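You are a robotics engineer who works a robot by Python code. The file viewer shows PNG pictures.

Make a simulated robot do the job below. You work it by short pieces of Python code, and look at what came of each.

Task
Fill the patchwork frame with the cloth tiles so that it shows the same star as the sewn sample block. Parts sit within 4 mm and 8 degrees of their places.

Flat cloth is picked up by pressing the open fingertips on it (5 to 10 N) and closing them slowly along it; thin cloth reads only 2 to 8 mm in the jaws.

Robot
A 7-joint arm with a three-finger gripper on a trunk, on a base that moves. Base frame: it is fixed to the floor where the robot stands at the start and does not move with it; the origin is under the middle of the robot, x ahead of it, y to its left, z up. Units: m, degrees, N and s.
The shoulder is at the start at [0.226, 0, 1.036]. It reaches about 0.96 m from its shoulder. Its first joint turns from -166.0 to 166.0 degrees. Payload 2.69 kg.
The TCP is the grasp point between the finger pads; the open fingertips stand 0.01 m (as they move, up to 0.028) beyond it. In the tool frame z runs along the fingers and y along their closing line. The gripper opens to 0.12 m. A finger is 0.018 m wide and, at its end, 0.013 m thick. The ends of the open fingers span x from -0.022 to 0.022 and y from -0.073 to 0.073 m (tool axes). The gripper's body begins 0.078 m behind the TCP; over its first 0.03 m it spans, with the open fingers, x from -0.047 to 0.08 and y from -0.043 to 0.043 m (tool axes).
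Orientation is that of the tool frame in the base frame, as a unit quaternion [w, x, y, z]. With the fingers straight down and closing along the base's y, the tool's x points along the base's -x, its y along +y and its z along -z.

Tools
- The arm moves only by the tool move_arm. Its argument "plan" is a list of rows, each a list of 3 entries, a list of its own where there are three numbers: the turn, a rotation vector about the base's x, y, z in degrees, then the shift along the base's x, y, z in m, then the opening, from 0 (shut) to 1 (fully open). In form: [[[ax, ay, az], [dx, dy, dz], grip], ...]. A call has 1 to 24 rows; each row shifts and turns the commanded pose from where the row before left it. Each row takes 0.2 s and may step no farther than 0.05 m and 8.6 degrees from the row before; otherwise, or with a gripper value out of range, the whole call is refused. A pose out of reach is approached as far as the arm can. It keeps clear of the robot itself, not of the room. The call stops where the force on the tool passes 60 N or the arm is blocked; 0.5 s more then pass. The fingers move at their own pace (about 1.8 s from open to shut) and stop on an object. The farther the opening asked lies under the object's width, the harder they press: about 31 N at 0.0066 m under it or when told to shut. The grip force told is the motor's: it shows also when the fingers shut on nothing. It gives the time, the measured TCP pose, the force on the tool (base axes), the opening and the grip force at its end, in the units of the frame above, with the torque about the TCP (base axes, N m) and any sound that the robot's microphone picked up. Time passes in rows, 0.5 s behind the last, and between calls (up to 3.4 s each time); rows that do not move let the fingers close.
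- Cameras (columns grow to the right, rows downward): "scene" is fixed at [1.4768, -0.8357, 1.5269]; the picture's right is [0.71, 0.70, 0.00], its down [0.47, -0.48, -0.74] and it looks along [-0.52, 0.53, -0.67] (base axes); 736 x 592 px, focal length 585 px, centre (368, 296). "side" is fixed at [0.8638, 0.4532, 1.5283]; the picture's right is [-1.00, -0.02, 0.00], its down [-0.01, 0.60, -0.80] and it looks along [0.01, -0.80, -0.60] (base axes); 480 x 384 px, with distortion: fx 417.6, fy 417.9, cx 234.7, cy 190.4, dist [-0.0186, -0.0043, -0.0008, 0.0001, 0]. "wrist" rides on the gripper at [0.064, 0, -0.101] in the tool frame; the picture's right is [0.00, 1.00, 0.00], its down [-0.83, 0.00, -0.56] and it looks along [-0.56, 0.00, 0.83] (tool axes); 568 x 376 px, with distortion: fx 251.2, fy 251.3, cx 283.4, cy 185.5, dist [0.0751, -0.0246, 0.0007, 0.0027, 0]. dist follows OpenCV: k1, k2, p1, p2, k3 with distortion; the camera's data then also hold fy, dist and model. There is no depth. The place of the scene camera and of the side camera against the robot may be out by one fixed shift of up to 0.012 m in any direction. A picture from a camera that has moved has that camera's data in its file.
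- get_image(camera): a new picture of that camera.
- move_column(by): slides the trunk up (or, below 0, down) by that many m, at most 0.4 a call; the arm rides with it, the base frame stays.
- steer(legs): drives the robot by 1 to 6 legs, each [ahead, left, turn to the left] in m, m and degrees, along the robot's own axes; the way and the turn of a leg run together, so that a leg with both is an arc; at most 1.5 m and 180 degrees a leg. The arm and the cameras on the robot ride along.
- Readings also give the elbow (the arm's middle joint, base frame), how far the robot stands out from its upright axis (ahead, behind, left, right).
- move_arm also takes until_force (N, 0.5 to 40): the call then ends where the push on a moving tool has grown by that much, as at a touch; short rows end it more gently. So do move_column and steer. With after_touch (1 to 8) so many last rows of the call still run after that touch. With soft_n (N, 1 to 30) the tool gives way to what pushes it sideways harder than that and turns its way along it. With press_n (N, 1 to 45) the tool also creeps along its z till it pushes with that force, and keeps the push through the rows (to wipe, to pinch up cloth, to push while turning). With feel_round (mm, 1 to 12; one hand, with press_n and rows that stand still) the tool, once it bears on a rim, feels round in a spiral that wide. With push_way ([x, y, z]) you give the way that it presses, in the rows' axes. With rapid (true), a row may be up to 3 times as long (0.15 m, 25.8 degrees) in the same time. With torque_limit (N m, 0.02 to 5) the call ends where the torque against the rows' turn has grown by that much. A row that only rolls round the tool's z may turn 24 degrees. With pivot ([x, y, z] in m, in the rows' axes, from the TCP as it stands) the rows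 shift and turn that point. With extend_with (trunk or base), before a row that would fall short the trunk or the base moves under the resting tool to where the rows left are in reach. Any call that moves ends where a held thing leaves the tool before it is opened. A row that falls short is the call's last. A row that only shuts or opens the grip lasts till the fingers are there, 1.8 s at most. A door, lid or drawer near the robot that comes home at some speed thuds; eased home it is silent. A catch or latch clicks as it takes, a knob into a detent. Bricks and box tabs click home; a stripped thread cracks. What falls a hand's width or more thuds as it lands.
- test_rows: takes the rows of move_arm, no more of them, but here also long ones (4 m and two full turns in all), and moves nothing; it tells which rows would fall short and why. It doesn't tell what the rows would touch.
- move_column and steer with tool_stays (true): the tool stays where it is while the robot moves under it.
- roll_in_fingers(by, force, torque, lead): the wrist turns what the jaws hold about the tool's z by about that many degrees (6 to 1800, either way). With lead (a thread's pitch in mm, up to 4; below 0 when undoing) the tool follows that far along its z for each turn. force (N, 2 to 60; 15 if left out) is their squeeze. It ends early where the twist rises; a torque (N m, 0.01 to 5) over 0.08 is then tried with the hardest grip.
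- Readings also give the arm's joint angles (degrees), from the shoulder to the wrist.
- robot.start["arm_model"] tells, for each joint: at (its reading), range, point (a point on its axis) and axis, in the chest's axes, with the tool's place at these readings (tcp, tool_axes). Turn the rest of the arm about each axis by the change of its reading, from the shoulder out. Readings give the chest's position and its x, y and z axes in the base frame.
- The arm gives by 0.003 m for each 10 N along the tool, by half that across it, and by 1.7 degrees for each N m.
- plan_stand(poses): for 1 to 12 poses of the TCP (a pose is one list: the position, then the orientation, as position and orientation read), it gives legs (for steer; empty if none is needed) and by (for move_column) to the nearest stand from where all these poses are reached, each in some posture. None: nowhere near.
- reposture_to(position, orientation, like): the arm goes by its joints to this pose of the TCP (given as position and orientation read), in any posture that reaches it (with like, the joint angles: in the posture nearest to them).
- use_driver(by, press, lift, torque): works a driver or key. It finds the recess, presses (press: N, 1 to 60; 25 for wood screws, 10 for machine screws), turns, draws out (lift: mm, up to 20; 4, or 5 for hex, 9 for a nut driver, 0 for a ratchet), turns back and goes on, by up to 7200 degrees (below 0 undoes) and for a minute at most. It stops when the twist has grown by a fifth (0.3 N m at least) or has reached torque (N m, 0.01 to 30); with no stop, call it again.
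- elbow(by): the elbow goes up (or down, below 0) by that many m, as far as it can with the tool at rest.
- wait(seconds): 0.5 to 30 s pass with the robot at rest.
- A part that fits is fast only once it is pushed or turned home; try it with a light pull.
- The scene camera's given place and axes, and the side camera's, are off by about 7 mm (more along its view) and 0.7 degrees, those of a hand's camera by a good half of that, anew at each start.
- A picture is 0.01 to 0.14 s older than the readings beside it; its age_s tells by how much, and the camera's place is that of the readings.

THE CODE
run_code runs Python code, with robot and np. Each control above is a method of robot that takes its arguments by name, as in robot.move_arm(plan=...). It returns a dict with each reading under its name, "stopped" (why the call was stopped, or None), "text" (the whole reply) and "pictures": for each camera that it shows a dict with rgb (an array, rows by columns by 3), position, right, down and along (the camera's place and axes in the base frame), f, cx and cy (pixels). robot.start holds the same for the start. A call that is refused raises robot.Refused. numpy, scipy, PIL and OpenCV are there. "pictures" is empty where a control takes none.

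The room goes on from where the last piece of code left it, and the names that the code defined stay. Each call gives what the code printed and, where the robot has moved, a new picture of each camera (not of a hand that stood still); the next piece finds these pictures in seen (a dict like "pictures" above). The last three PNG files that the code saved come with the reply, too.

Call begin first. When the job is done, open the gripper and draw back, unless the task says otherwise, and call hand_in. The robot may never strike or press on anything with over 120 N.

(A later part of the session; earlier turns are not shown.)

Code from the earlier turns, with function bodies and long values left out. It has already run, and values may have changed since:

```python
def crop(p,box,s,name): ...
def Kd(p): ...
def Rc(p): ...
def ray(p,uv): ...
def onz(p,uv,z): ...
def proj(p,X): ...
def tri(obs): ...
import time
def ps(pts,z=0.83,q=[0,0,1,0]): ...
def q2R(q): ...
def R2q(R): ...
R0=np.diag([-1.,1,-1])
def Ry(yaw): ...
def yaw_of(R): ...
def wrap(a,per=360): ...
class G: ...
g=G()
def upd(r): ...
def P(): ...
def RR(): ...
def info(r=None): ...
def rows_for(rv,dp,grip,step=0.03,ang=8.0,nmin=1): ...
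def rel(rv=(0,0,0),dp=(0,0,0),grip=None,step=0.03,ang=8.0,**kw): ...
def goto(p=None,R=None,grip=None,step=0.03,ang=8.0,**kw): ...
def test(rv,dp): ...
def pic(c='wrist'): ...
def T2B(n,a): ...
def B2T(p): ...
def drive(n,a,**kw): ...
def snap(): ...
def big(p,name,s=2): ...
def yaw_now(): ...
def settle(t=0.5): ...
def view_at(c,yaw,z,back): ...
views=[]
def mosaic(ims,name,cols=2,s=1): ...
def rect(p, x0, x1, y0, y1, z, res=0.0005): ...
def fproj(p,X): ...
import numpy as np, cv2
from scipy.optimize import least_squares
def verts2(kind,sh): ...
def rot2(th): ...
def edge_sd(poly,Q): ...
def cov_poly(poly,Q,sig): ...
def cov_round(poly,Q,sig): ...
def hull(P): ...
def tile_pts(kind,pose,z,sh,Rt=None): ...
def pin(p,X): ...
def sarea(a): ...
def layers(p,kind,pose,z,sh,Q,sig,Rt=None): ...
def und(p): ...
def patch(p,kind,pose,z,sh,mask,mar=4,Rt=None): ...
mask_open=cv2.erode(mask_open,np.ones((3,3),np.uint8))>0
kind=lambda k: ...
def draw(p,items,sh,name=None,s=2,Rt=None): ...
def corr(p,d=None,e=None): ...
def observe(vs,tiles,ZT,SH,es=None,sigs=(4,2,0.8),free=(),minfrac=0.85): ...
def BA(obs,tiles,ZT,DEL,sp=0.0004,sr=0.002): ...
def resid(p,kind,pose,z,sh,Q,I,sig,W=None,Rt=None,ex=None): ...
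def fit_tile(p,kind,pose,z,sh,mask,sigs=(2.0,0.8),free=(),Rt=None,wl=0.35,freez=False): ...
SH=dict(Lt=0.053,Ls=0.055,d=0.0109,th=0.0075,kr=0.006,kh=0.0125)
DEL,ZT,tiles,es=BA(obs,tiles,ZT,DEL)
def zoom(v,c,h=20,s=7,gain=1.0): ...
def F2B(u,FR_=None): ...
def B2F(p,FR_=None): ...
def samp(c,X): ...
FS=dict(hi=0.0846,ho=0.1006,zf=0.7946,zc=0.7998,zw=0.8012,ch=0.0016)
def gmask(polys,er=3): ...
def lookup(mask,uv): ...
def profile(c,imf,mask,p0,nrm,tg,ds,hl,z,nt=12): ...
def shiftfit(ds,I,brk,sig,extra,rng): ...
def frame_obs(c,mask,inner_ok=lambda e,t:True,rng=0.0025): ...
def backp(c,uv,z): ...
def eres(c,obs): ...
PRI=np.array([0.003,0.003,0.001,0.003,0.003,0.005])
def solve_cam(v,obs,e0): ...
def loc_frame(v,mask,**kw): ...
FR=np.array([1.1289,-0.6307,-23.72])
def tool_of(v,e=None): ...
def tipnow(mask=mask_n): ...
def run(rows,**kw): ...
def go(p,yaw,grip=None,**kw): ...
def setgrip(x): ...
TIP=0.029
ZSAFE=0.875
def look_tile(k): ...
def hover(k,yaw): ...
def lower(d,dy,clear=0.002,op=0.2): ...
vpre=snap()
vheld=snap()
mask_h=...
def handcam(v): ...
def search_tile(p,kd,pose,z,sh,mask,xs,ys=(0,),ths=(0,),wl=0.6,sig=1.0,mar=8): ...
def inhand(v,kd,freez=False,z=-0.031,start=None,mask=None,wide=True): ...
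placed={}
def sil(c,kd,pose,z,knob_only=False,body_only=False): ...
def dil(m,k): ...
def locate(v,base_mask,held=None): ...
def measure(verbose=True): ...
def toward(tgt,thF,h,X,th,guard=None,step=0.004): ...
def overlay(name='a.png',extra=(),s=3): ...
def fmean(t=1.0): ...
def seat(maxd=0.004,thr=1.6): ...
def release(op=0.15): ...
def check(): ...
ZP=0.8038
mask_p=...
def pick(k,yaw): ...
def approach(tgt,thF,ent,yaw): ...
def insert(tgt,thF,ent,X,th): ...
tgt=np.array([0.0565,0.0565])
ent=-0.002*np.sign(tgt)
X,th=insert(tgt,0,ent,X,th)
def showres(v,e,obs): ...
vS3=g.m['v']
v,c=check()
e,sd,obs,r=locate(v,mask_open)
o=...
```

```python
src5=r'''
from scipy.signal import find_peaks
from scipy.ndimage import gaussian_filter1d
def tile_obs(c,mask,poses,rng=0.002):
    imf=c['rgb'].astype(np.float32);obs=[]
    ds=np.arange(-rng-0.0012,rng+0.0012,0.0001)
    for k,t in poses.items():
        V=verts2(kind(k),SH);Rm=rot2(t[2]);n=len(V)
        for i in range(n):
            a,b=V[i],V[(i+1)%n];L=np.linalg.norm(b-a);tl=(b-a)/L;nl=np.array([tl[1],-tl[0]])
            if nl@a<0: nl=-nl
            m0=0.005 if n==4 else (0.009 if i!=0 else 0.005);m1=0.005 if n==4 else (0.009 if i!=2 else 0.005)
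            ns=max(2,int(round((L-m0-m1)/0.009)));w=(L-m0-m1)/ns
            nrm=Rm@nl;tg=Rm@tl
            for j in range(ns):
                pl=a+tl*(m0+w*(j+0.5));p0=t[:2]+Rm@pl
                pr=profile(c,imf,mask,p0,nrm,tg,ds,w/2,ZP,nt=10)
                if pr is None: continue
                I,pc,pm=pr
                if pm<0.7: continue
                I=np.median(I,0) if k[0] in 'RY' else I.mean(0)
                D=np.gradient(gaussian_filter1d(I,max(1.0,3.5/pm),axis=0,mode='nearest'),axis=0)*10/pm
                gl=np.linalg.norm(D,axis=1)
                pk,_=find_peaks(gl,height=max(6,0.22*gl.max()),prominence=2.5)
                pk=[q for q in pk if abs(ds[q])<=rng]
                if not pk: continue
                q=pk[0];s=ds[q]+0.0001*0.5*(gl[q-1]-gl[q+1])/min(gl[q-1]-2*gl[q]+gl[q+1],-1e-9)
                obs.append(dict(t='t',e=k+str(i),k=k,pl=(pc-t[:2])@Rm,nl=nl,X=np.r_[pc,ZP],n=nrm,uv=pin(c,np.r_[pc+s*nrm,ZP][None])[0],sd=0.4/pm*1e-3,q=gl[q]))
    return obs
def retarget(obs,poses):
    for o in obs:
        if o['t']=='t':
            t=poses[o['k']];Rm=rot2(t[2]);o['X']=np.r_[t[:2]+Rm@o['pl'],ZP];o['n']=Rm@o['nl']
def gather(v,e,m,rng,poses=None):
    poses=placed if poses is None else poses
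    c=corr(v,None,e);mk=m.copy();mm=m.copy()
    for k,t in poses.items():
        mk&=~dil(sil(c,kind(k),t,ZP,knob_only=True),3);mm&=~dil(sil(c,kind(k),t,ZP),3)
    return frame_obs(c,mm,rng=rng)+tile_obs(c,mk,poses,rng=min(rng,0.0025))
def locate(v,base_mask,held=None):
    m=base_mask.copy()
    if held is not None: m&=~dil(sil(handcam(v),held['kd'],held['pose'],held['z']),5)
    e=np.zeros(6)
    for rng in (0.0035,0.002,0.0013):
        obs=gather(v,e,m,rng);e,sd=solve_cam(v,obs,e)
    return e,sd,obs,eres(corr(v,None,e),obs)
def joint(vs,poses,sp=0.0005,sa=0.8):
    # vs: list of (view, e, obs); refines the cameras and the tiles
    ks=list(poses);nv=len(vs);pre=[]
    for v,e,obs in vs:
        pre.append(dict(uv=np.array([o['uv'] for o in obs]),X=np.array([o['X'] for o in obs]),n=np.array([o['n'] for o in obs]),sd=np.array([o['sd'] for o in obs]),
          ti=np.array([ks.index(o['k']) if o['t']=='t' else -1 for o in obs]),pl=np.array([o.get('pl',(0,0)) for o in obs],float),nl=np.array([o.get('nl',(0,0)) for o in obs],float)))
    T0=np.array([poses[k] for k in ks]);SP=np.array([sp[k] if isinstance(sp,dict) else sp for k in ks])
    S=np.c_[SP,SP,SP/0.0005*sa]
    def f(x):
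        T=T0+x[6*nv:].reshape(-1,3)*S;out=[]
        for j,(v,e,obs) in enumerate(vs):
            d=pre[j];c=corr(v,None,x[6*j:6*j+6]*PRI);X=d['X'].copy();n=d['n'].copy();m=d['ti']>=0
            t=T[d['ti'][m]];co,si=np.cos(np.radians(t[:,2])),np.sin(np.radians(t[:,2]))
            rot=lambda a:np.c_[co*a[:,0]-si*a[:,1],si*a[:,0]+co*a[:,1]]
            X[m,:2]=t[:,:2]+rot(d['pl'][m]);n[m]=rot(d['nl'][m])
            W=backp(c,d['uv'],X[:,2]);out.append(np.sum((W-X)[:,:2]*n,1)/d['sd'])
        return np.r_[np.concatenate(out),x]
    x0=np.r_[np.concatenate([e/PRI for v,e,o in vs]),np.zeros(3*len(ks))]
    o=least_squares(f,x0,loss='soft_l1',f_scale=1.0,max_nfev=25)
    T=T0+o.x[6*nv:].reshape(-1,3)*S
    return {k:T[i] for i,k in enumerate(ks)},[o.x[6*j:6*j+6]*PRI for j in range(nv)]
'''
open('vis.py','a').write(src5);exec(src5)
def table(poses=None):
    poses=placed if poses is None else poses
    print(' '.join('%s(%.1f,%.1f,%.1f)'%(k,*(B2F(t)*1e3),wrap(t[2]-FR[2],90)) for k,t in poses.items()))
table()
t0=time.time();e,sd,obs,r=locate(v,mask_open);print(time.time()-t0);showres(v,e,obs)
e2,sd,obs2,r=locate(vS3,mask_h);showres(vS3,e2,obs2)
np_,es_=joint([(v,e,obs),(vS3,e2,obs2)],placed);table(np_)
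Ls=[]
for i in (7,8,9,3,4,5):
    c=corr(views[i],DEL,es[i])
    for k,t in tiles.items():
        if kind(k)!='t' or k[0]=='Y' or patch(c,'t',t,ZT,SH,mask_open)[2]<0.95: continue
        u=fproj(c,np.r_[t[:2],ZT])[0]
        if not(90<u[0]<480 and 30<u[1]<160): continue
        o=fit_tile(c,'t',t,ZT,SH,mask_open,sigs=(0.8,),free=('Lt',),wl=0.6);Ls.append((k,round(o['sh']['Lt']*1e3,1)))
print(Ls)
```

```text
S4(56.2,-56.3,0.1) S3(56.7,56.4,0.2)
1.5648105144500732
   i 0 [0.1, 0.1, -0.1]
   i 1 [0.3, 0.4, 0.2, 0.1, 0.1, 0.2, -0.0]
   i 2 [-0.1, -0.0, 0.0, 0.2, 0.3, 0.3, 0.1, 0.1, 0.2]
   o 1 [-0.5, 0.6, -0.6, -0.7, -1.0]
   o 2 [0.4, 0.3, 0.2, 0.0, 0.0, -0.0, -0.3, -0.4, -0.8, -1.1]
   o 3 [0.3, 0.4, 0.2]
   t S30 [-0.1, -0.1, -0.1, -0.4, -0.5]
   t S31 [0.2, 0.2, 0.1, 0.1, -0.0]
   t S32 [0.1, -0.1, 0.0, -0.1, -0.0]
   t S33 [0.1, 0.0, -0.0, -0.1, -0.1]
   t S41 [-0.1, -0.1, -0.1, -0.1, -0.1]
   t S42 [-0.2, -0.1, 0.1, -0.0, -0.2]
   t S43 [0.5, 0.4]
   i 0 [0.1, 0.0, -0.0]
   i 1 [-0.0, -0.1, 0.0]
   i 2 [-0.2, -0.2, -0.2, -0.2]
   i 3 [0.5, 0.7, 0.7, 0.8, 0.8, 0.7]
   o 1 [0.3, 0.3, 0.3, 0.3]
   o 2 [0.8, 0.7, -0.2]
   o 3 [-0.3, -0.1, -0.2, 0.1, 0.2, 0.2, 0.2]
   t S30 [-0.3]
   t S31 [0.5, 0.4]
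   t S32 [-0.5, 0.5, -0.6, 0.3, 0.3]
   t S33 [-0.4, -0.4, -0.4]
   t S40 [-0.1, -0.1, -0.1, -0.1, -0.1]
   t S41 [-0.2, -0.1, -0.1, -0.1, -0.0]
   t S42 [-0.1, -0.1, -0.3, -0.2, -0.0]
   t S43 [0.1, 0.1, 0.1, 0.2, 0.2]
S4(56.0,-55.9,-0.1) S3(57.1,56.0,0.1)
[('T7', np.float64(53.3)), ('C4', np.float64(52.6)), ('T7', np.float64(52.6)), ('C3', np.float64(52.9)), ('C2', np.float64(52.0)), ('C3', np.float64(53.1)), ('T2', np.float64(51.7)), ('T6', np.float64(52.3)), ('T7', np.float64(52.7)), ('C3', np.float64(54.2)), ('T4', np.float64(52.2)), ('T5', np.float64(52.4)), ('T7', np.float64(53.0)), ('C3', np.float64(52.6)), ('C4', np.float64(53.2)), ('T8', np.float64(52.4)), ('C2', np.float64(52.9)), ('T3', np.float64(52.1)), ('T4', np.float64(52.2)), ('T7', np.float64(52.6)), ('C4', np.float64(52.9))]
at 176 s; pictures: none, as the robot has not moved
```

```python
placed.update(np_)
def stand(n):
    cur=B2T(np.array(g.r['robot x, y, heading'][:2]))
    if abs(cur[0]-n)<0.02: return
    if g.est[2]<ZSAFE-0.003: rel(dp=(0,0,ZSAFE-g.est[2]))
    r=drive(n,0.39)
    if r.get('stopped'): raise RuntimeError('drive stopped')
    settle(1.0);g.est=P();yaw_now()
def fetch(k,yaw=None):
    n,a=B2T(tiles[k])
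    if yaw is None: yaw=(tiles[k][2]+90+60)%360-60
    stand(-0.22 if np.hypot(n-0.006,a-0.39)>0.34 else min(-0.3,n-0.226-0.42))
    pick(k,yaw)
    stand(-0.22)
def pick(k,yaw):
    kd=kind(k);d,dy=hover(k,yaw)
    if np.linalg.norm(d)>0.006 or abs(dy)>8: raise RuntimeError('tile not where expected')
    rel((0,0,dy),np.r_[d,0]);setgrip(0.2);yaw_now()
    r=rel(dp=(0,0,ZT+TIP+0.002-g.est[2]),step=0.004,until_force=6)
    if r.get('stopped'): raise RuntimeError('touched on the way down')
    for it in range(4):
        settle();dz=ZT+TIP+0.002-g.est[2]
        v=snap();o=inhand(v,kd,mask=mask_p,z=-0.031+dz)
        print(' pre-grasp',(o['pose']*[1e3,1e3,1]).round(1),'dz %.1f'%(dz*1e3),'rms %.1f'%o['rms'],'F',g.r['force'])
        ex=o['pose'][:2]-[0,0.0004];ey=wrap(o['pose'][2]+90)
        if abs(ex[0])<0.0007 and abs(ex[1])<0.0009 and abs(ey)<2 and abs(dz)<0.0007: break
        if np.linalg.norm(ex)>0.006 or abs(ey)>8: raise RuntimeError('odd fit')
        rel((0,0,ey if abs(ey)>1 else 0),np.r_[rot2(yaw_now())@ex,dz])
    g.pre=g.ih;g.vpre=v
    zh=ZT-g.est[2]
    setgrip(0.13);setgrip(0.05);settle()
    rel(dp=(0,0,0.012),step=0.004);rel(dp=(0,0,ZSAFE-g.est[2]));settle()
    v=snap();o=inhand(v,kd,z=zh)
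    print(' held',(o['pose']*[1e3,1e3,1]).round(2),'z %.1f'%(zh*1e3),'rms %.1f'%o['rms'],'w',g.r['width'],g.r['finger_force'])
    if not 0.007<g.r['width']<0.0135: raise RuntimeError('no grip')
    g.held=dict(k=k,kd=kd,pose=o['pose'],z=o['z']);g.vheld=v;g.post=g.ih
def measure(verbose=True):
    settle();v=snap();h=g.held
    o=inhand(v,h['kd'],z=h['z'],start=h['pose'],wide=False)
    dh=(o['pose']-h['pose'])*[1e3,1e3,1]
    e,sd,obs,r=locate(v,mask_h,h);p,R=tool_of(v,e)
    X=p+R@R0@np.r_[h['pose'][:2],h['z']];th=yaw_of(R)+h['pose'][2]
    g.m=dict(v=v,e=e,X=X,th=th,R=R,obs=obs,dh=dh)
    if verbose: print(' at',(B2F(X)*1e3).round(1),'th %.1f'%wrap(th-FR[2]),'h %.1f'%((X[2]-ZP)*1e3),'e',(e[:3]*1e3).round(1),'n',len(obs),'r %.2f'%(np.median(abs(r))*1e3),'dh',dh.round(1),'F',g.r['force'])
    return X,th
def seat(maxd=0.005,thr=1.6):
    tot=0
    while tot<maxd:
        rel(dp=(0,0,-0.0005));tot+=0.0005;F=fmean()
        if F[2]>thr:
            F2=fmean(0.6)
            if (F[2]+F2[2])/2>thr: break
    print(' seated after %.1f mm'%(tot*1e3),F);return tot
def check(last=None):
    setgrip(1.0);settle();v=snap()
    e,sd,obs,r=locate(v,mask_open)
    sp={k:(0.0006 if k==last else 0.0003) for k in placed}
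    np_,es_=joint([(v,e,obs)],placed,sp)
    mv={k:round(float(np.linalg.norm(np_[k][:2]-placed[k][:2])*1e3),1) for k in placed}
    placed.update(np_);g.m=dict(v=v,e=es_[0],obs=obs)
    print(' check n',len(obs),'r %.2f'%(np.median(abs(r))*1e3),'changed',{k:x for k,x in mv.items() if x>0.3});table()
def finish():
    k=g.held['k'];rel(dp=(0,0,0.0004));release();check(k)
def approach(tgt,thF,ent,yaw,tol=0.0007):
    h=g.held
    yaw=yaw+wrap(thF+FR[2]-h['pose'][2]-yaw,90 if h['kd']=='s' else 360)
    xy=F2B(tgt+ent)-rot2(yaw)@h['pose'][:2]
    go(np.r_[xy,ZSAFE],yaw);go(np.r_[xy,ZP-h['z']+0.027],yaw)
    X,th=measure();toward(tgt+ent,thF,0.0125,X,th)
    for it in range(4):
        X,th=measure()
        if np.abs(B2F(X)-tgt-ent).max()<tol and abs(wrap(th-FR[2]-thF,90))<0.8: break
        toward(tgt+ent,thF,0.0125,X,th)
    return X,th
fetch('S2',158.4)
tgt=np.array([-0.0564,-0.0564]);ent=-0.002*np.sign(tgt)
X,th=approach(tgt,0,ent,66);X,th=insert(tgt,0,ent,X,th)
if abs(X[2]-ZP)<0.0015: finish()
overlay(s=2)
```

```text
S2 fit-map [ 1.   0.4 -0.1] rms 3.7 frac 1.01 move [-0.2  2. ] -0.3
 pre-grasp [ -1.3   2.1 -90.8] dz -0.4 rms 7.7 F [0.5, -0.2, -0.3]
 pre-grasp [  0.6   0.6 -90.6] dz -0.1 rms 7.1 F [-0.2, 0.0, -0.3]
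 held [  0.8    0.63 -92.36] z -31.1 rms 5.8 w 0.0099 18.4
 at [-53.7 -54.3] th 0.6 h 28.7 e [ 0.1 -0.1  1.3] n 65 r 0.17 dh [-0.  -0.  -0.1] F [-0.5, -0.3, -0.7]
 at [-55.  -54.7] th -0.4 h 12.7 e [-1.2  0.8  1.7] n 60 r 0.21 dh [-0.1 -0.  -0.1] F [-0.4, -0.3, -0.2]
 at [-55.  -54.9] th 0.1 h 1.9 e [-0.1  0.9  0.7] n 63 r 0.24 dh [-0.4 -0.   0. ] F [-0.2, 0.2, 2.5]
 at [-56.2 -55.5] th 0.2 h 1.9 e [-0.7 -0.1  2.2] n 65 r 0.24 dh [-0.4 -0.   0.1] F [1.3, 1.0, 2.1]
 at [-56.3 -55.8] th -0.3 h 1.9 e [-1.3  0.9  1.1] n 64 r 0.24 dh [-0.4 -0.   0.2] F [1.3, 1.3, 5.2]
 at [-56.1 -56.4] th 0.2 h 1.9 e [-0.7  0.5  1.3] n 62 r 0.25 dh [-0.5  0.   0. ] F [0.0, 1.6, 5.5]
 seated after 0.5 mm [0.4 1.2 6.6]
 at [-56.3 -56.8] th 0.2 h 1.8 e [-0.7  0.5  1.2] n 60 r 0.22 dh [-0.5  0.1  0. ] F [1.3, 0.1, 6.8]
at 209 s; pictures: scene, wrist, side, a.png
```

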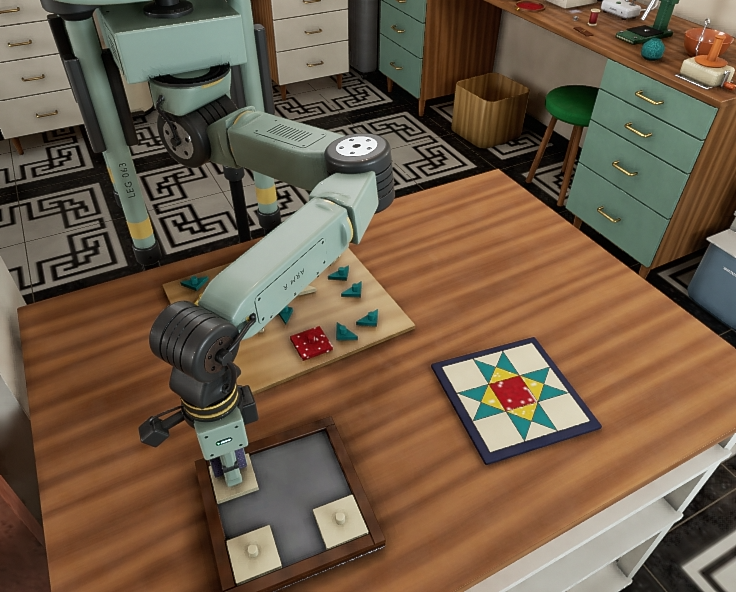

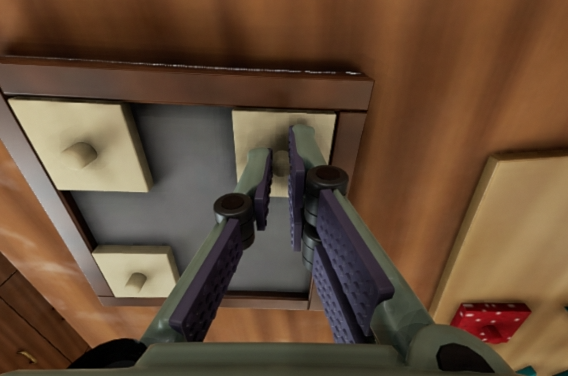

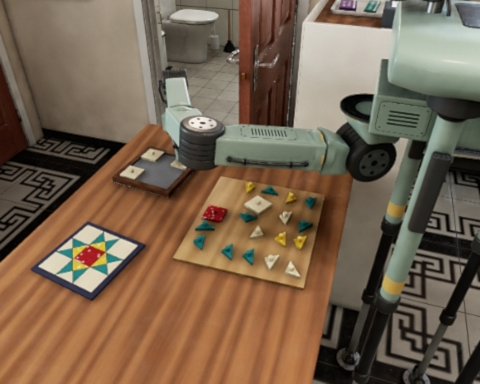

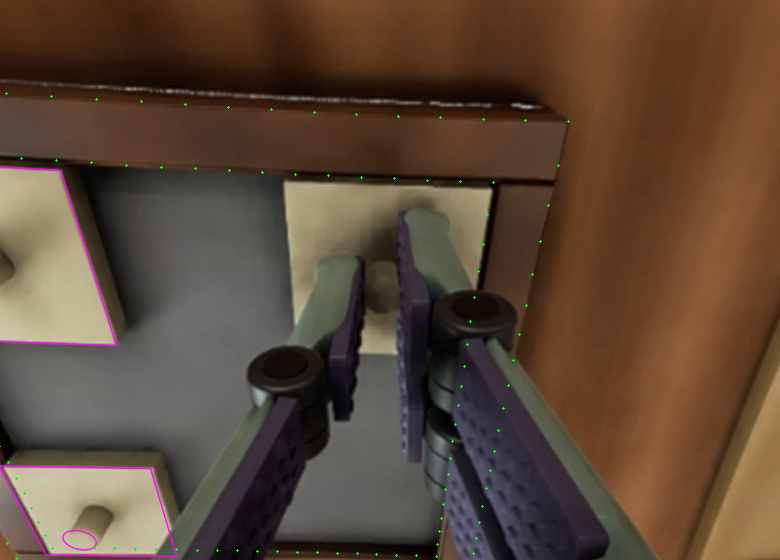

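```python
def recal():
    h=g.held;dz=g.m['X'][2]-ZP;z=h['z']-dz
    st=h['pose']+[0.52*dz,0,0]
    o=inhand(g.m['v'],h['kd'],z=z,start=st,wide=False)
    d=(o['pose']-st)*[1e3,1e3,1]
    ok=np.abs(d[:2]).max()<0.9 and abs(d[2])<1.5
    h['z']=z;h['pose']=(st+o['pose'])/2 if ok else st
    p,R=tool_of(g.m['v'],g.m['e']);X=p+R@R0@np.r_[h['pose'][:2],z];th=yaw_of(R)+h['pose'][2]
    g.m.update(X=X,th=th)
    print(' recal dz %.1f'%(dz*1e3),'refit',d.round(1),'->',(B2F(X)*1e3).round(1),'th %.1f'%wrap(th-FR[2]))
    return X,th
def unload(extra):
    F=fmean(0.6);rel(dp=(0,0,max(F[2],0)*0.0003+extra))
def slide(tgt,thF,X,th,tol=0.0004):
    if np.abs(B2F(X)-tgt).max()<tol and abs(wrap(th-FR[2]-thF,90))<0.7: return X,th
    unload(0.0008)
    for it in range(3):
        toward(tgt,thF,None,X,th,step=0.001);X,th=measure()
        if np.abs(B2F(X)-tgt).max()<tol and abs(wrap(th-FR[2]-thF,90))<0.7: break
        if np.linalg.norm(g.r['force'][:2])>2.5: print('side force');break
    seat();X,th=measure()
    return X,th
def insert(tgt,thF,ent,X,th):
    r=toward(tgt+ent,thF,0.003,X,th,guard=4,step=0.002)
    seat(0.007);X,th=measure()
    if X[2]-ZP>0.0032: raise RuntimeError('sits high')
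    X,th=recal()
    return slide(tgt,thF,X,th)
def finish():
    k=g.held['k'];unload(-0.0001);release();check(k)
X,th=recal();X,th=slide(tgt,0,X,th)
finish();overlay(s=2)
```

```text
recal dz 1.8 refit [-0.9  0.  -0.1] -> [-56.3 -56.3] th 0.2
 check n 81 r 0.16 changed {'S4': 0.9, 'S3': 0.7, 'S2': 0.4}
S4(55.2,-56.3,-0.2) S3(56.5,55.6,0.3) S2(-56.7,-56.3,0.2)
at 217 s; pictures: scene, wrist, side, a.png
```

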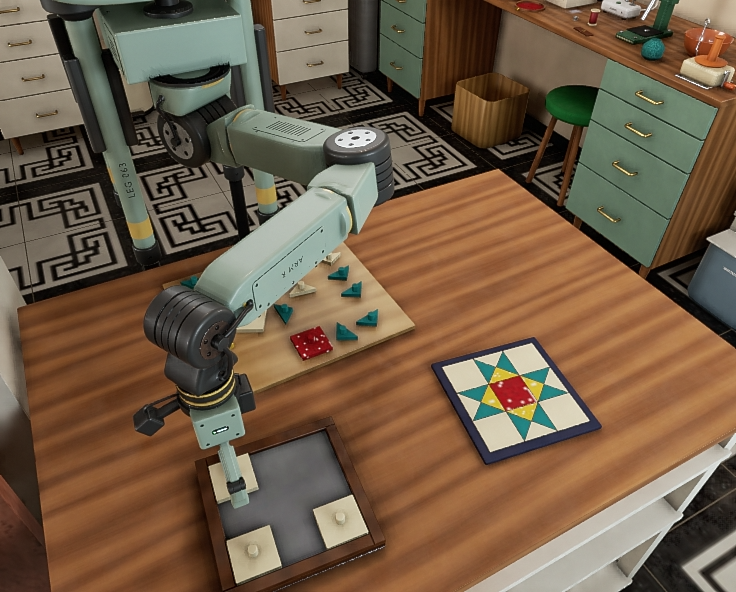

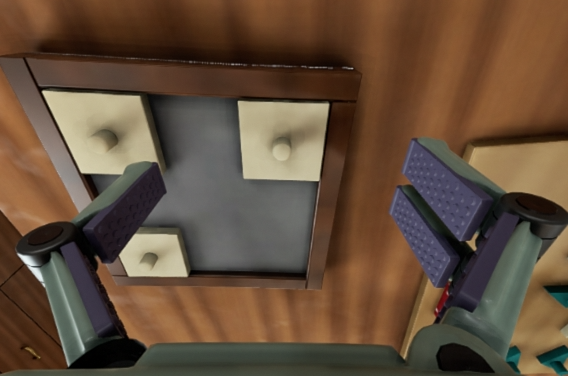

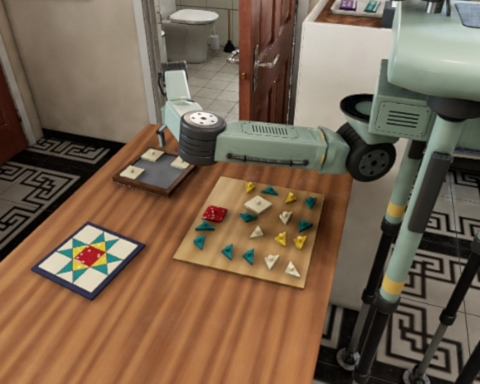

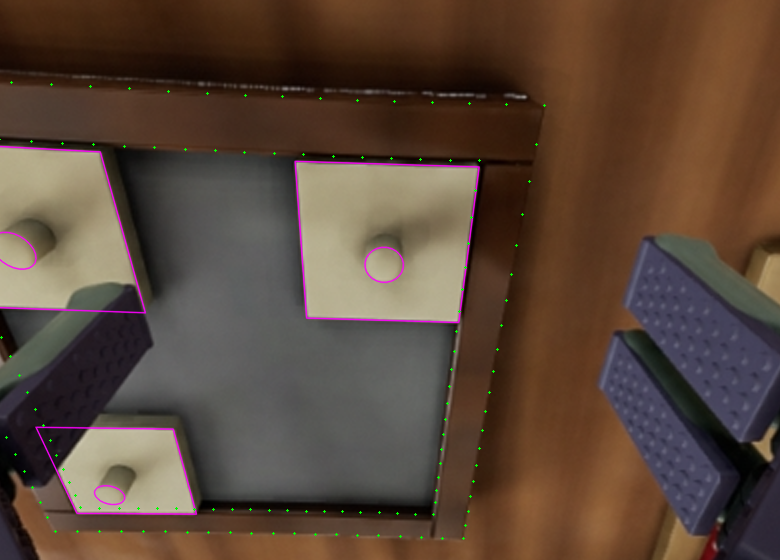

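```python
fetch('S1',135.7)
tgt=np.array([-0.0564,0.0564]);ent=-0.002*np.sign(tgt)
X,th=approach(tgt,0,ent,66);X,th=insert(tgt,0,ent,X,th)
if abs(X[2]-ZP)<0.0015: finish()
overlay(s=2)
```

```text
S1 fit-map [ 0.1 -0.6 -0.2] rms 3.5 frac 1.01 move [-0.7  0.7] -0.4
 pre-grasp [  0.4  -0.2 -90.5] dz -0.7 rms 6.6 F [0.6, 0.0, 0.9]
 held [  0.06   0.48 -88.67] z -31.7 rms 5.9 w 0.0104 16.1
 at [-54.5  54. ] th 0.2 h 29.1 e [-0.5 -0.3  0.5] n 40 r 0.13 dh [-0.1  0.2  0.5] F [0.3, -0.3, -0.1]
 at [-53.5  54.7] th 0.4 h 12.4 e [ 0.8 -0.9  1.2] n 37 r 0.15 dh [-0.1  0.2  0.4] F [0.4, 1.0, -0.9]
 at [-54.8  54.1] th -0.1 h 12.4 e [-0.9  0.2  0.9] n 38 r 0.13 dh [-0.1  0.2  0.4] F [0.2, 0.6, -1.0]
 seated after 3.0 mm [ 0.2 -0.1  5. ]
 at [-54.4  54.8] th -0.2 h 1.1 e [-0.7 -0.1  1.5] n 34 r 0.06 dh [-0.3  0.1  0.5] F [0.0, -0.1, 3.4]
 recal dz 1.1 refit [-0.4  0.1  0.5] -> [-54.5  55.1] th -0.0
 at [-55.6  55.5] th 0.0 h 0.1 e [ 0.6 -0.8  1.8] n 36 r 0.06 dh [-0.2  0.1  0.3] F [0.5, 0.6, 0.1]
 at [-56.9  56.1] th -0.1 h 1.1 e [-1.1 -1.   0.9] n 36 r 0.07 dh [-0.1  0.   0.2] F [0.3, -0.2, -0.4]
 at [-56.7  56.4] th -0.1 h 1.1 e [-1.1 -1.   0.9] n 35 r 0.06 dh [-0.1  0.   0.1] F [-2.3, -2.5, 0.1]
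 seated after 1.5 mm [-1.9 -2.4  1.8]
 at [-56.6  56.4] th -0.1 h 0.1 e [-0.6 -1.4  1. ] n 35 r 0.06 dh [-0.1  0.1  0.1] F [-1.8, -2.1, 2.3]
 check n 60 r 0.13 changed {'S3': 0.7}
S4(55.2,-56.3,-0.2) S3(55.9,56.0,0.4) S2(-56.7,-56.3,0.2) S1(-56.6,56.5,0.1)
at 268 s; pictures: scene, wrist, side, a.png
```

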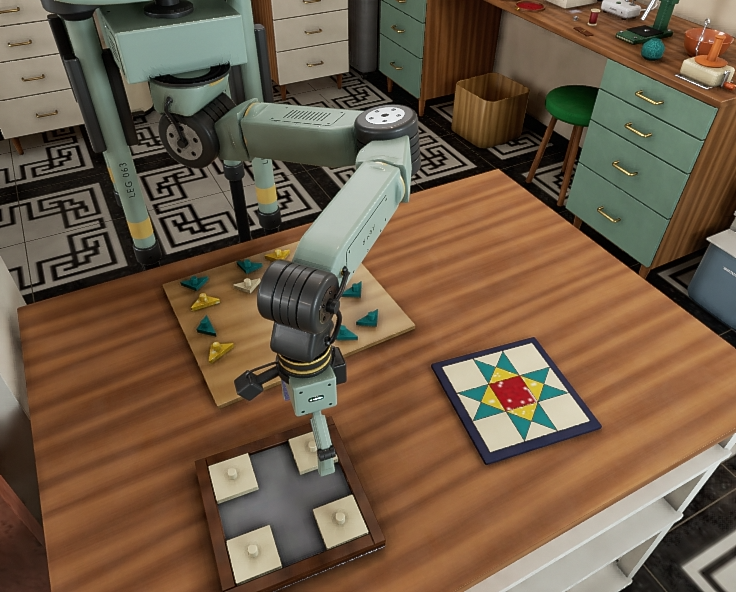

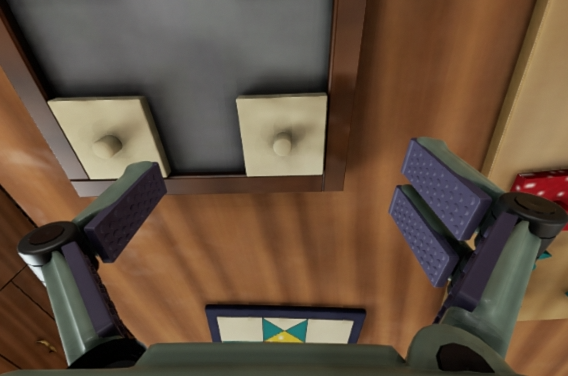

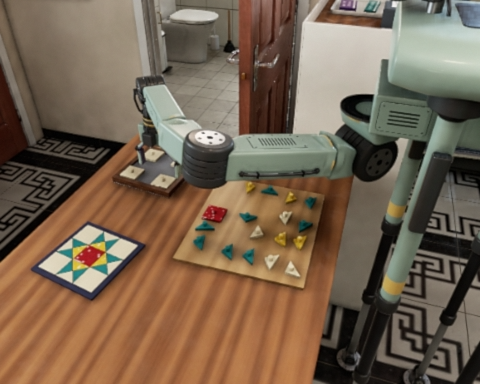

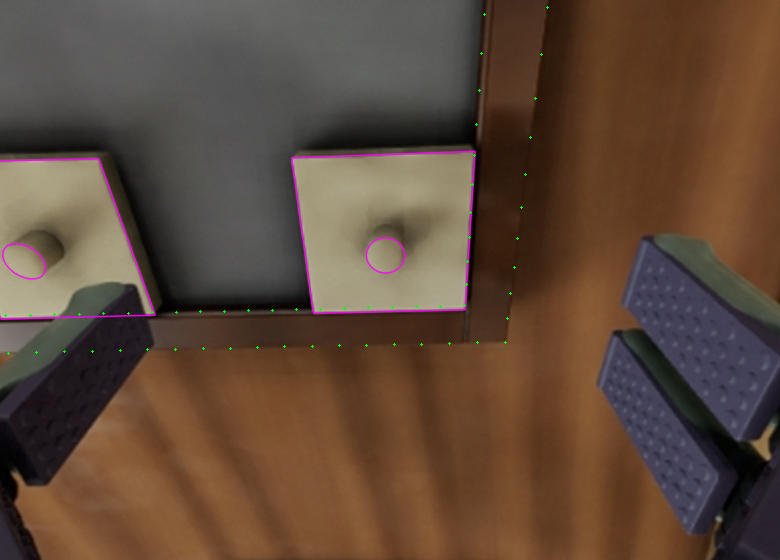

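```python
def survey(yaws=(66,156,246,-24),z=0.875,back=0.0):
    out=[]
    if g.est[2]<z: rel(dp=(0,0,z-g.est[2]))
    for yaw in yaws:
        go(np.r_[F2B([0,0])-back*rot2(yaw)@[1,0],z],yaw,grip=1.0);settle();out.append(snap())
    return out
sv=survey(yaws=(-24,66,156,246),z=0.88,back=0.02)
mosaic([x['rgb'] for x in sv],'a.png')
data=[]
for v in sv:
    e,sd,obs,r=locate(v,mask_open);data.append((v,e,obs));print((e[:3]*1e3).round(2),np.degrees(e[3:]).round(2),len(obs))
def calib(data,poses,lens=False):
    ks=list(poses);nv=len(data);T0=np.array([poses[k] for k in ks])
    names=['dZP','dLs','dhi','dzi','dho','df','dk']
    def f(x,raw=False):
        a=x[:7]*1e-3;T=T0+x[7+6*nv:].reshape(-1,3)*[1e-3,1e-3,1];out=[];ty=[]
        for j,(v,e,obs) in enumerate(data):
            c=corr(v,None,x[7+6*j:13+6*j]*PRI);X=np.array([o['X'] for o in obs]);n=np.array([o['n'] for o in obs]);off=np.zeros(len(obs))
            for i,o in enumerate(obs):
                if o['t']=='t':
                    t=T[ks.index(o['k'])];Rm=rot2(t[2]);X[i,:2]=t[:2]+Rm@o['pl'];n[i]=Rm@o['nl'];X[i,2]+=a[0];off[i]=a[1]/2
                elif o['t']=='i': X[i,2]+=a[3];off[i]=a[2]
                else: off[i]=a[4]
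            uv=np.array([o['uv'] for o in obs]);r2=np.sum(uv**2,1,keepdims=True)/251**2
            if lens: uv=uv*(1+a[5]+a[6]*r2)
            W=backp(c,uv,X[:,2]);r=np.sum((W-X)[:,:2]*n,1)-off
            out.append(r if raw else r/np.array([o['sd'] for o in obs]))
        if raw: return out
        return np.r_[np.concatenate(out),x[:5]/2,x[5:7]/10,x[7:7+6*nv],x[7+6*nv:]/2]
    x0=np.r_[np.zeros(7),np.concatenate([e/PRI for v,e,o in data]),np.zeros(3*len(ks))]
    o=least_squares(f,x0,loss='soft_l1',max_nfev=20);sd=np.sqrt(np.diag(np.linalg.inv(o.jac.T@o.jac)))
    print({n:(round(float(o.x[i]),2),round(float(sd[i]),2)) for i,n in enumerate(names)},'cost',round(o.cost,1),'med',np.median(abs(np.concatenate(f(o.x,True))))*1e3)
    T=T0+o.x[7+6*nv:].reshape(-1,3)*[1e-3,1e-3,1];P_={k:T[i] for i,k in enumerate(ks)};table(P_)
    print((o.x[7:7+6*nv].reshape(-1,6)*PRI*1e3).round(1))
    return o.x[:7],P_
a1,P1=calib(data,placed);a2,P2=calib(data,placed,True)
```

```text
[ 0.37  1.03 -0.67] [0.05 0.08 0.1 ] 113
[-0.57  0.5   0.86] [-0.12 -0.06 -0.07] 112
[-0.44 -0.54  0.51] [-0.13 -0.29 -0.04] 109
[-0.32  0.03  0.83] [ 0.16 -0.2   0.04] 117
{'dZP': (-0.45, 0.25), 'dLs': (-0.13, 0.18), 'dhi': (-0.53, 0.29), 'dzi': (0.57, 0.28), 'dho': (-0.28, 0.31), 'df': (0.0, 10.0), 'dk': (0.0, 10.0)} cost 112.8 med 0.09845299651538887
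S4(55.2,-55.8,-0.1) S3(56.1,56.0,0.4) S2(-56.4,-56.0,0.3) S1(-56.3,56.8,0.1)
[[ 0.8  1.2 -1.4 -0.1  1.3  1.1]
 [-0.3  0.9  0.2 -2.  -0.6 -1.2]
 [-0.1 -0.5 -0.3 -0.8 -2.2 -1.5]
 [ 0.2  0.   0.2  3.  -0.3 -0.7]]
{'dZP': (-0.41, 0.26), 'dLs': (-0.03, 0.26), 'dhi': (-0.38, 0.37), 'dzi': (0.61, 0.29), 'dho': (-0.05, 0.48), 'df': (2.37, 3.26), 'dk': (1.12, 3.57)} cost 112.5 med 0.0980338986242575
S4(55.3,-55.9,-0.1) S3(56.2,56.1,0.4) S2(-56.5,-56.1,0.3) S1(-56.4,56.9,0.1)
[[ 0.9  1.1 -1.4  0.   1.5  1.1]
 [-0.2  1.   0.1 -2.2 -0.4 -1.1]
 [-0.2 -0.4 -0.3 -1.  -2.4 -1.5]
 [ 0.1 -0.1  0.2  3.2 -0.4 -0.7]]
at 282 s; pictures: scene, wrist, side, a.png
```

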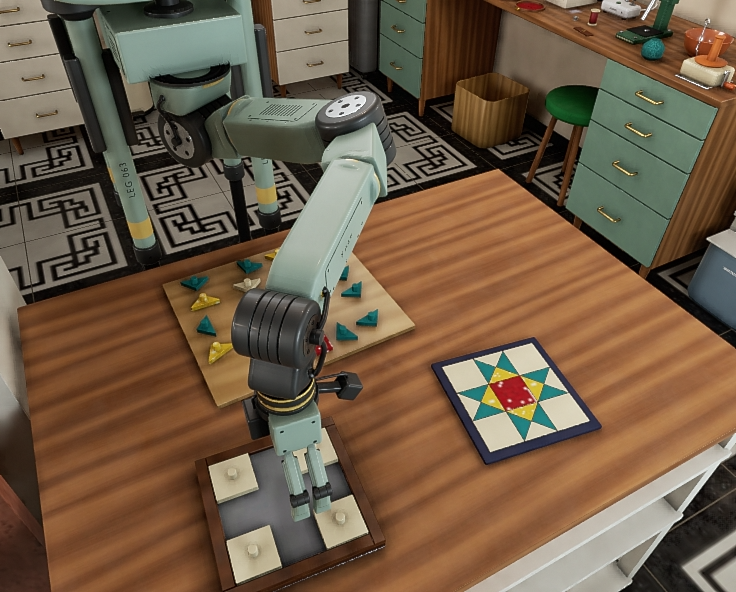

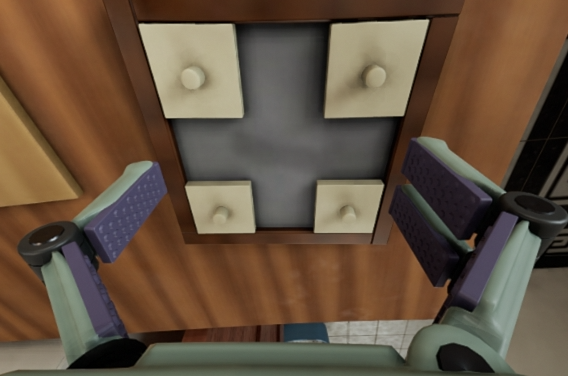

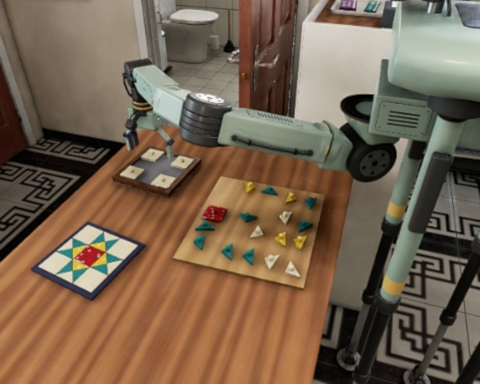

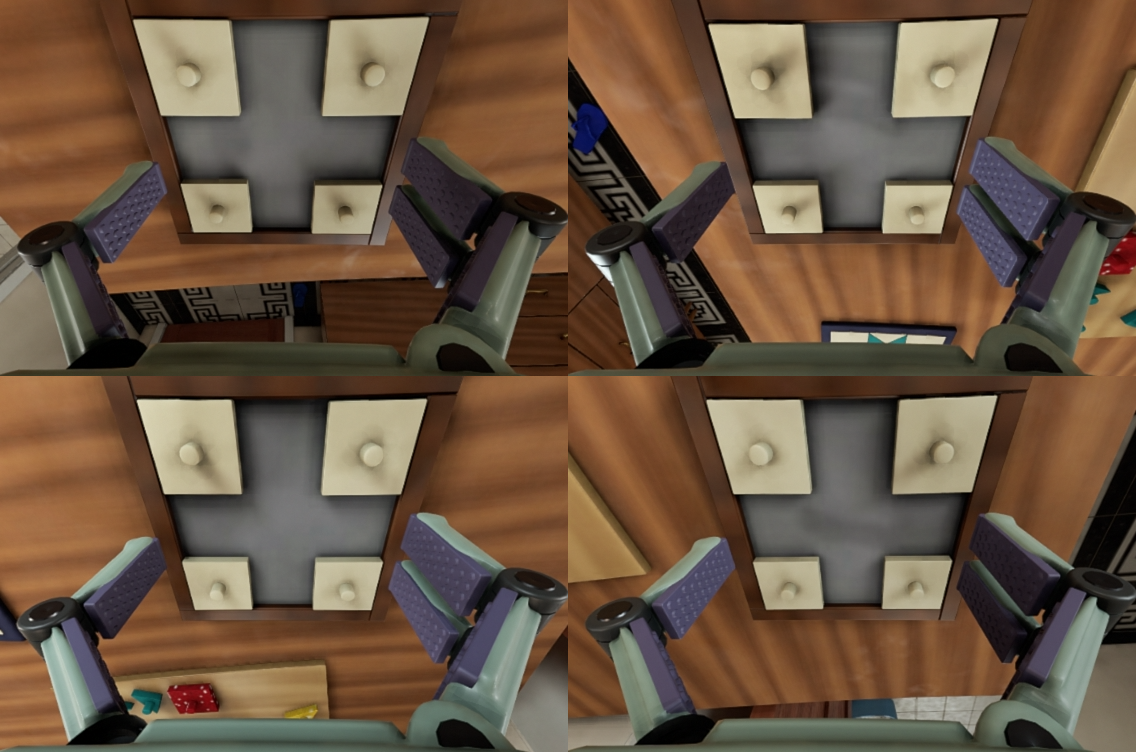

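```python
ZP=0.8034;FS.update(hi=0.0842,ho=0.1003,zf=0.7952,zc=0.8002);SH['th']=0.0083
placed.update(P1)
def regrasp(k,yaw,op=0.2,mask=None):
    t=placed[k];kd=kind(k);mask=mask_p if mask is None else mask
    yaw=yaw+wrap(t[2]+90-yaw,90 if kd=='s' else 360)
    if g.est[2]<0.86: rel(dp=(0,0,0.86-g.est[2]))
    go(np.r_[t[:2],0.862],yaw,grip=op);setgrip(op)
    for zt in (0.017,0.017,0.002,None):
        settle();v=snap();e,sd,obs,r=locate(v,mask);p,R=tool_of(v,e)
        kn=p+R@[0,0.0004,0.031];d=np.r_[t[:2]-kn[:2],0 if zt is None else ZP+TIP+zt-p[2]]
        print(' regrasp',(d*1e3).round(1),'n',len(obs))
        if zt is None and np.linalg.norm(d)<0.0006: break
        r=rel(dp=d,step=0.003,**(dict(until_force=4) if zt==0.002 else {}))
        if r.get('stopped'): raise RuntimeError('touched')
    z=ZP-p[2];setgrip(0.125);setgrip(0.05);settle();v=snap()
    del placed[k]
    th=wrap(t[2]-yaw_of(R)+90,90 if kd=='s' else 360)-90
    o=inhand(v,kd,z=z,start=[0,0.0004,th],wide=False);print(' held',(o['pose']*[1e3,1e3,1]).round(1),round(z*1e3,1),g.r['width'])
    g.held=dict(k=k,kd=kd,pose=o['pose'],z=z)
regrasp('S4',246)
X,th=measure()
X,th=slide(np.array([0.0563,-0.0563]),0,X,th)
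finish();overlay(s=2)
```

```text
regrasp [  0.1  -1.  -11.2] n 52
 regrasp [-1.2 -0.1 -1. ] n 48
 regrasp [  0.3   0.2 -14.8] n 47
 regrasp [ 0.1 -0.2  0. ] n 46
 held [ -0.4   0.5 -88.8] -31.4 0.0108
 at [ 55.1 -56.1] th -178.9 h -0.2 e [ 0.2  2.8 -0.7] n 36 r 0.04 dh [-0.   0.   0.1] F [0.3, 0.2, 0.8]
 at [ 56.4 -56.5] th -179.7 h 0.7 e [-0.   2.1  0.3] n 36 r 0.06 dh [-0.  -0.   0.1] F [0.1, 1.5, -0.7]
 seated after 1.5 mm [ 0.3 -0.8  2.3]
 at [ 56.5 -55.8] th -179.6 h -0.1 e [-1.6  1.9 -0. ] n 35 r 0.04 dh [-0. -0.  0.] F [0.0, -0.5, 1.8]
 check n 53 r 0.07 changed {}
S3(56.1,56.0,0.4) S2(-56.5,-56.0,0.2) S1(-56.3,56.8,0.1) S4(56.5,-55.9,0.2)
at 304 s; pictures: scene, wrist, side, a.png
```

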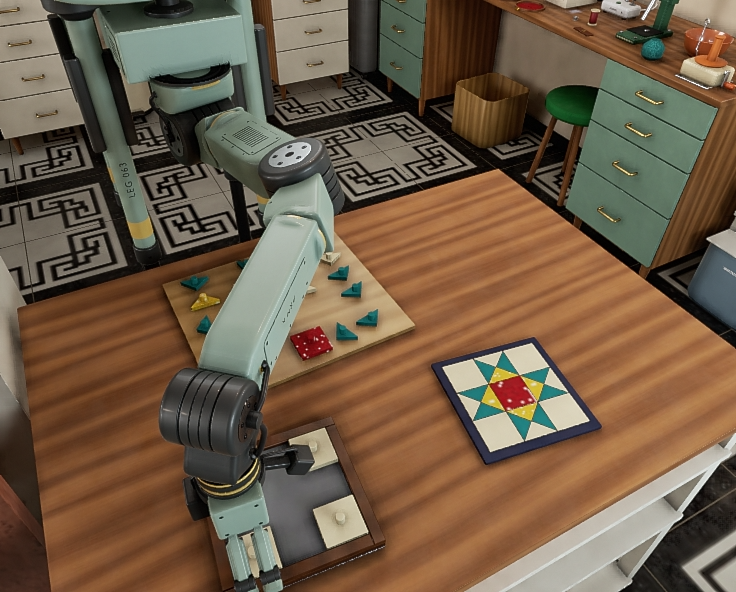

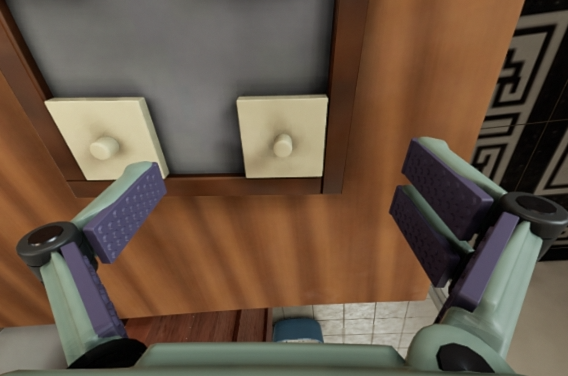

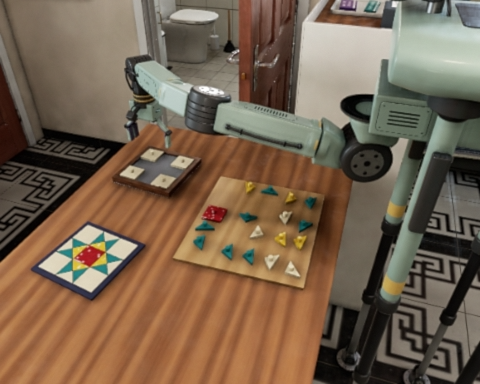

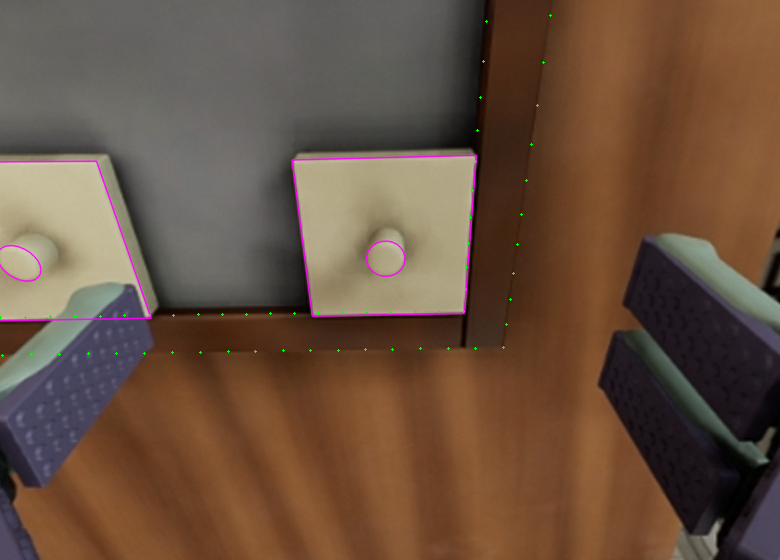

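```python
fetch('C4')
mosaic([g.pre,g.post],'a.png');info()
```

```text
C4 fit-map [ 0.5 -1.   0.2] rms 4.2 frac 1.01 move [-1.8  0.3] 0.0
 pre-grasp [ -1.4   1.3 -89. ] dz 0.1 rms 6.0 F [-0.6, -0.3, -0.4]
 pre-grasp [  0.7   0.4 -89.5] dz 0.0 rms 6.2 F [0.0, -0.6, -0.4]
 pre-grasp [ -0.7  -0.1 -89.2] dz -0.1 rms 6.4 F [0.0, 0.3, -0.5]
 held [ -0.47   1.08 -87.97] z -31.1 rms 4.1 w 0.0099 16.1
p [1.0233, -0.4036, 0.875] yaw -116.6 z [ 0.001  0.006 -1.   ] F [-0.5, 0.6, -0.7] w 0.0099 16.6 J [-71.1, 107.6, 89.4, 117.9, 74.2, 82.5, -127.1] base [0.3821, -0.2839, -17.9] chz 1.0382
at 326 s; pictures: scene, wrist, side, a.png
```

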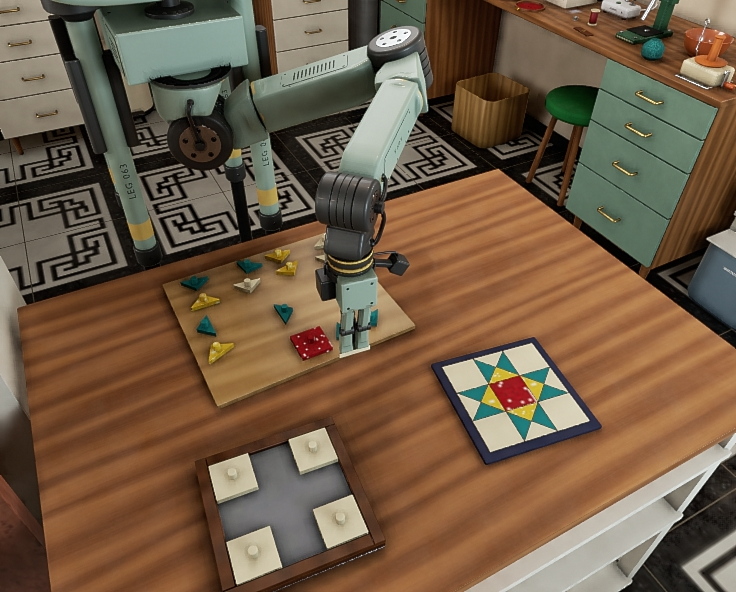

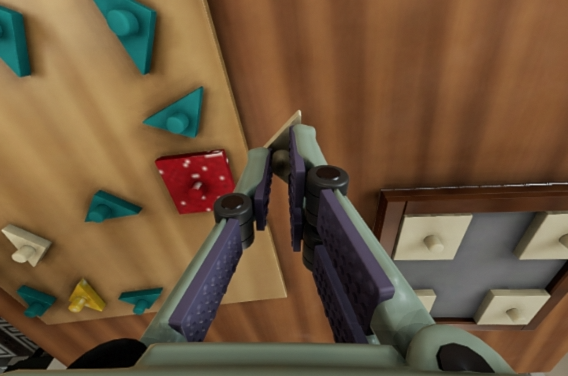

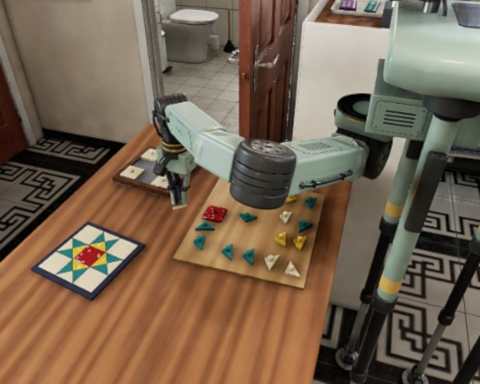

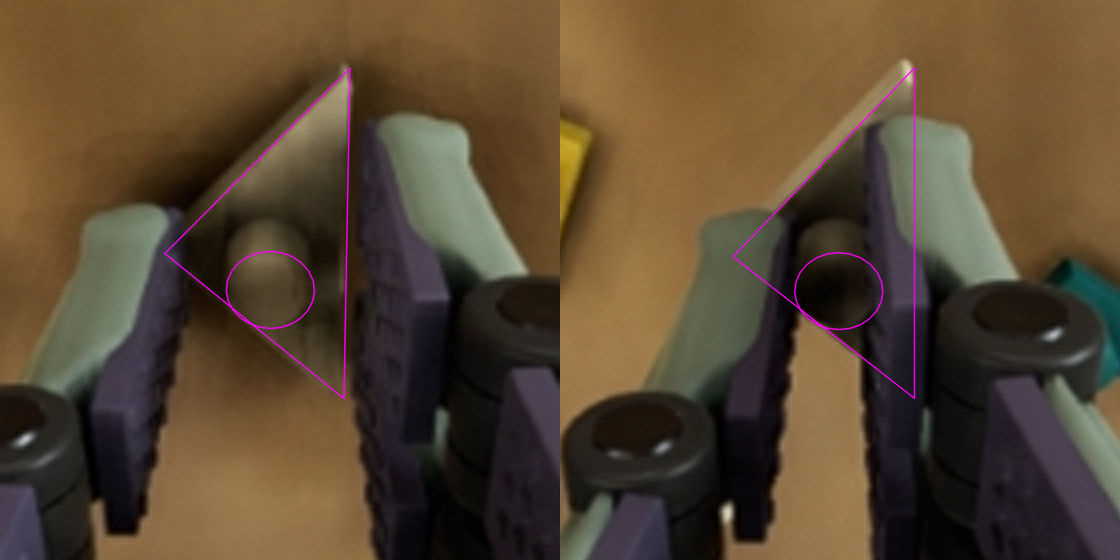

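```python
def slot(j,role,side=0):
    u=rot2(90*j)@[1,0];w=rot2(90*j)@[0,1]
    if role=='C': return 0.0729*u,wrap(90*j+180),-0.003*u
    if role=='T': return 0.0564*u+side*0.0168*w,wrap(90*j-90*side),-0.003*u-side*0.0012*w
    if role=='Y': return 0.0403*u,wrap(90*j),-0.003*u
def place_yaw(thF): return (thF+FR[2]+90+50)%360-50
tgt,thF,ent=slot(0,'C');yaw=place_yaw(thF);print(tgt,thF,yaw)
ims=[]
v=snap();o=inhand(v,'t',z=g.held['z']);print((o['pose']*[1e3,1e3,1]).round(2),o['rms']);ims.append(g.ih)
go(np.r_[F2B([0.01,0]),ZSAFE],yaw);go(np.r_[F2B([0.01,0]),0.862],yaw);settle()
v=snap();o=inhand(v,'t',z=g.held['z']);print((o['pose']*[1e3,1e3,1]).round(2),o['rms']);ims.append(g.ih)
ims.append(cv2.resize(v['rgb'][95:235,213:353],None,fx=4,fy=4,interpolation=cv2.INTER_CUBIC))
mosaic(ims,'a.png',cols=3)
```

```text
[0.0729 0.    ] -180.0 246.27999999999997
[ -0.27   0.88 -88.11] 4.712034829922856
[ -0.37   1.06 -87.81] 4.707281940841456
at 329 s; pictures: scene, wrist, side, a.png
```

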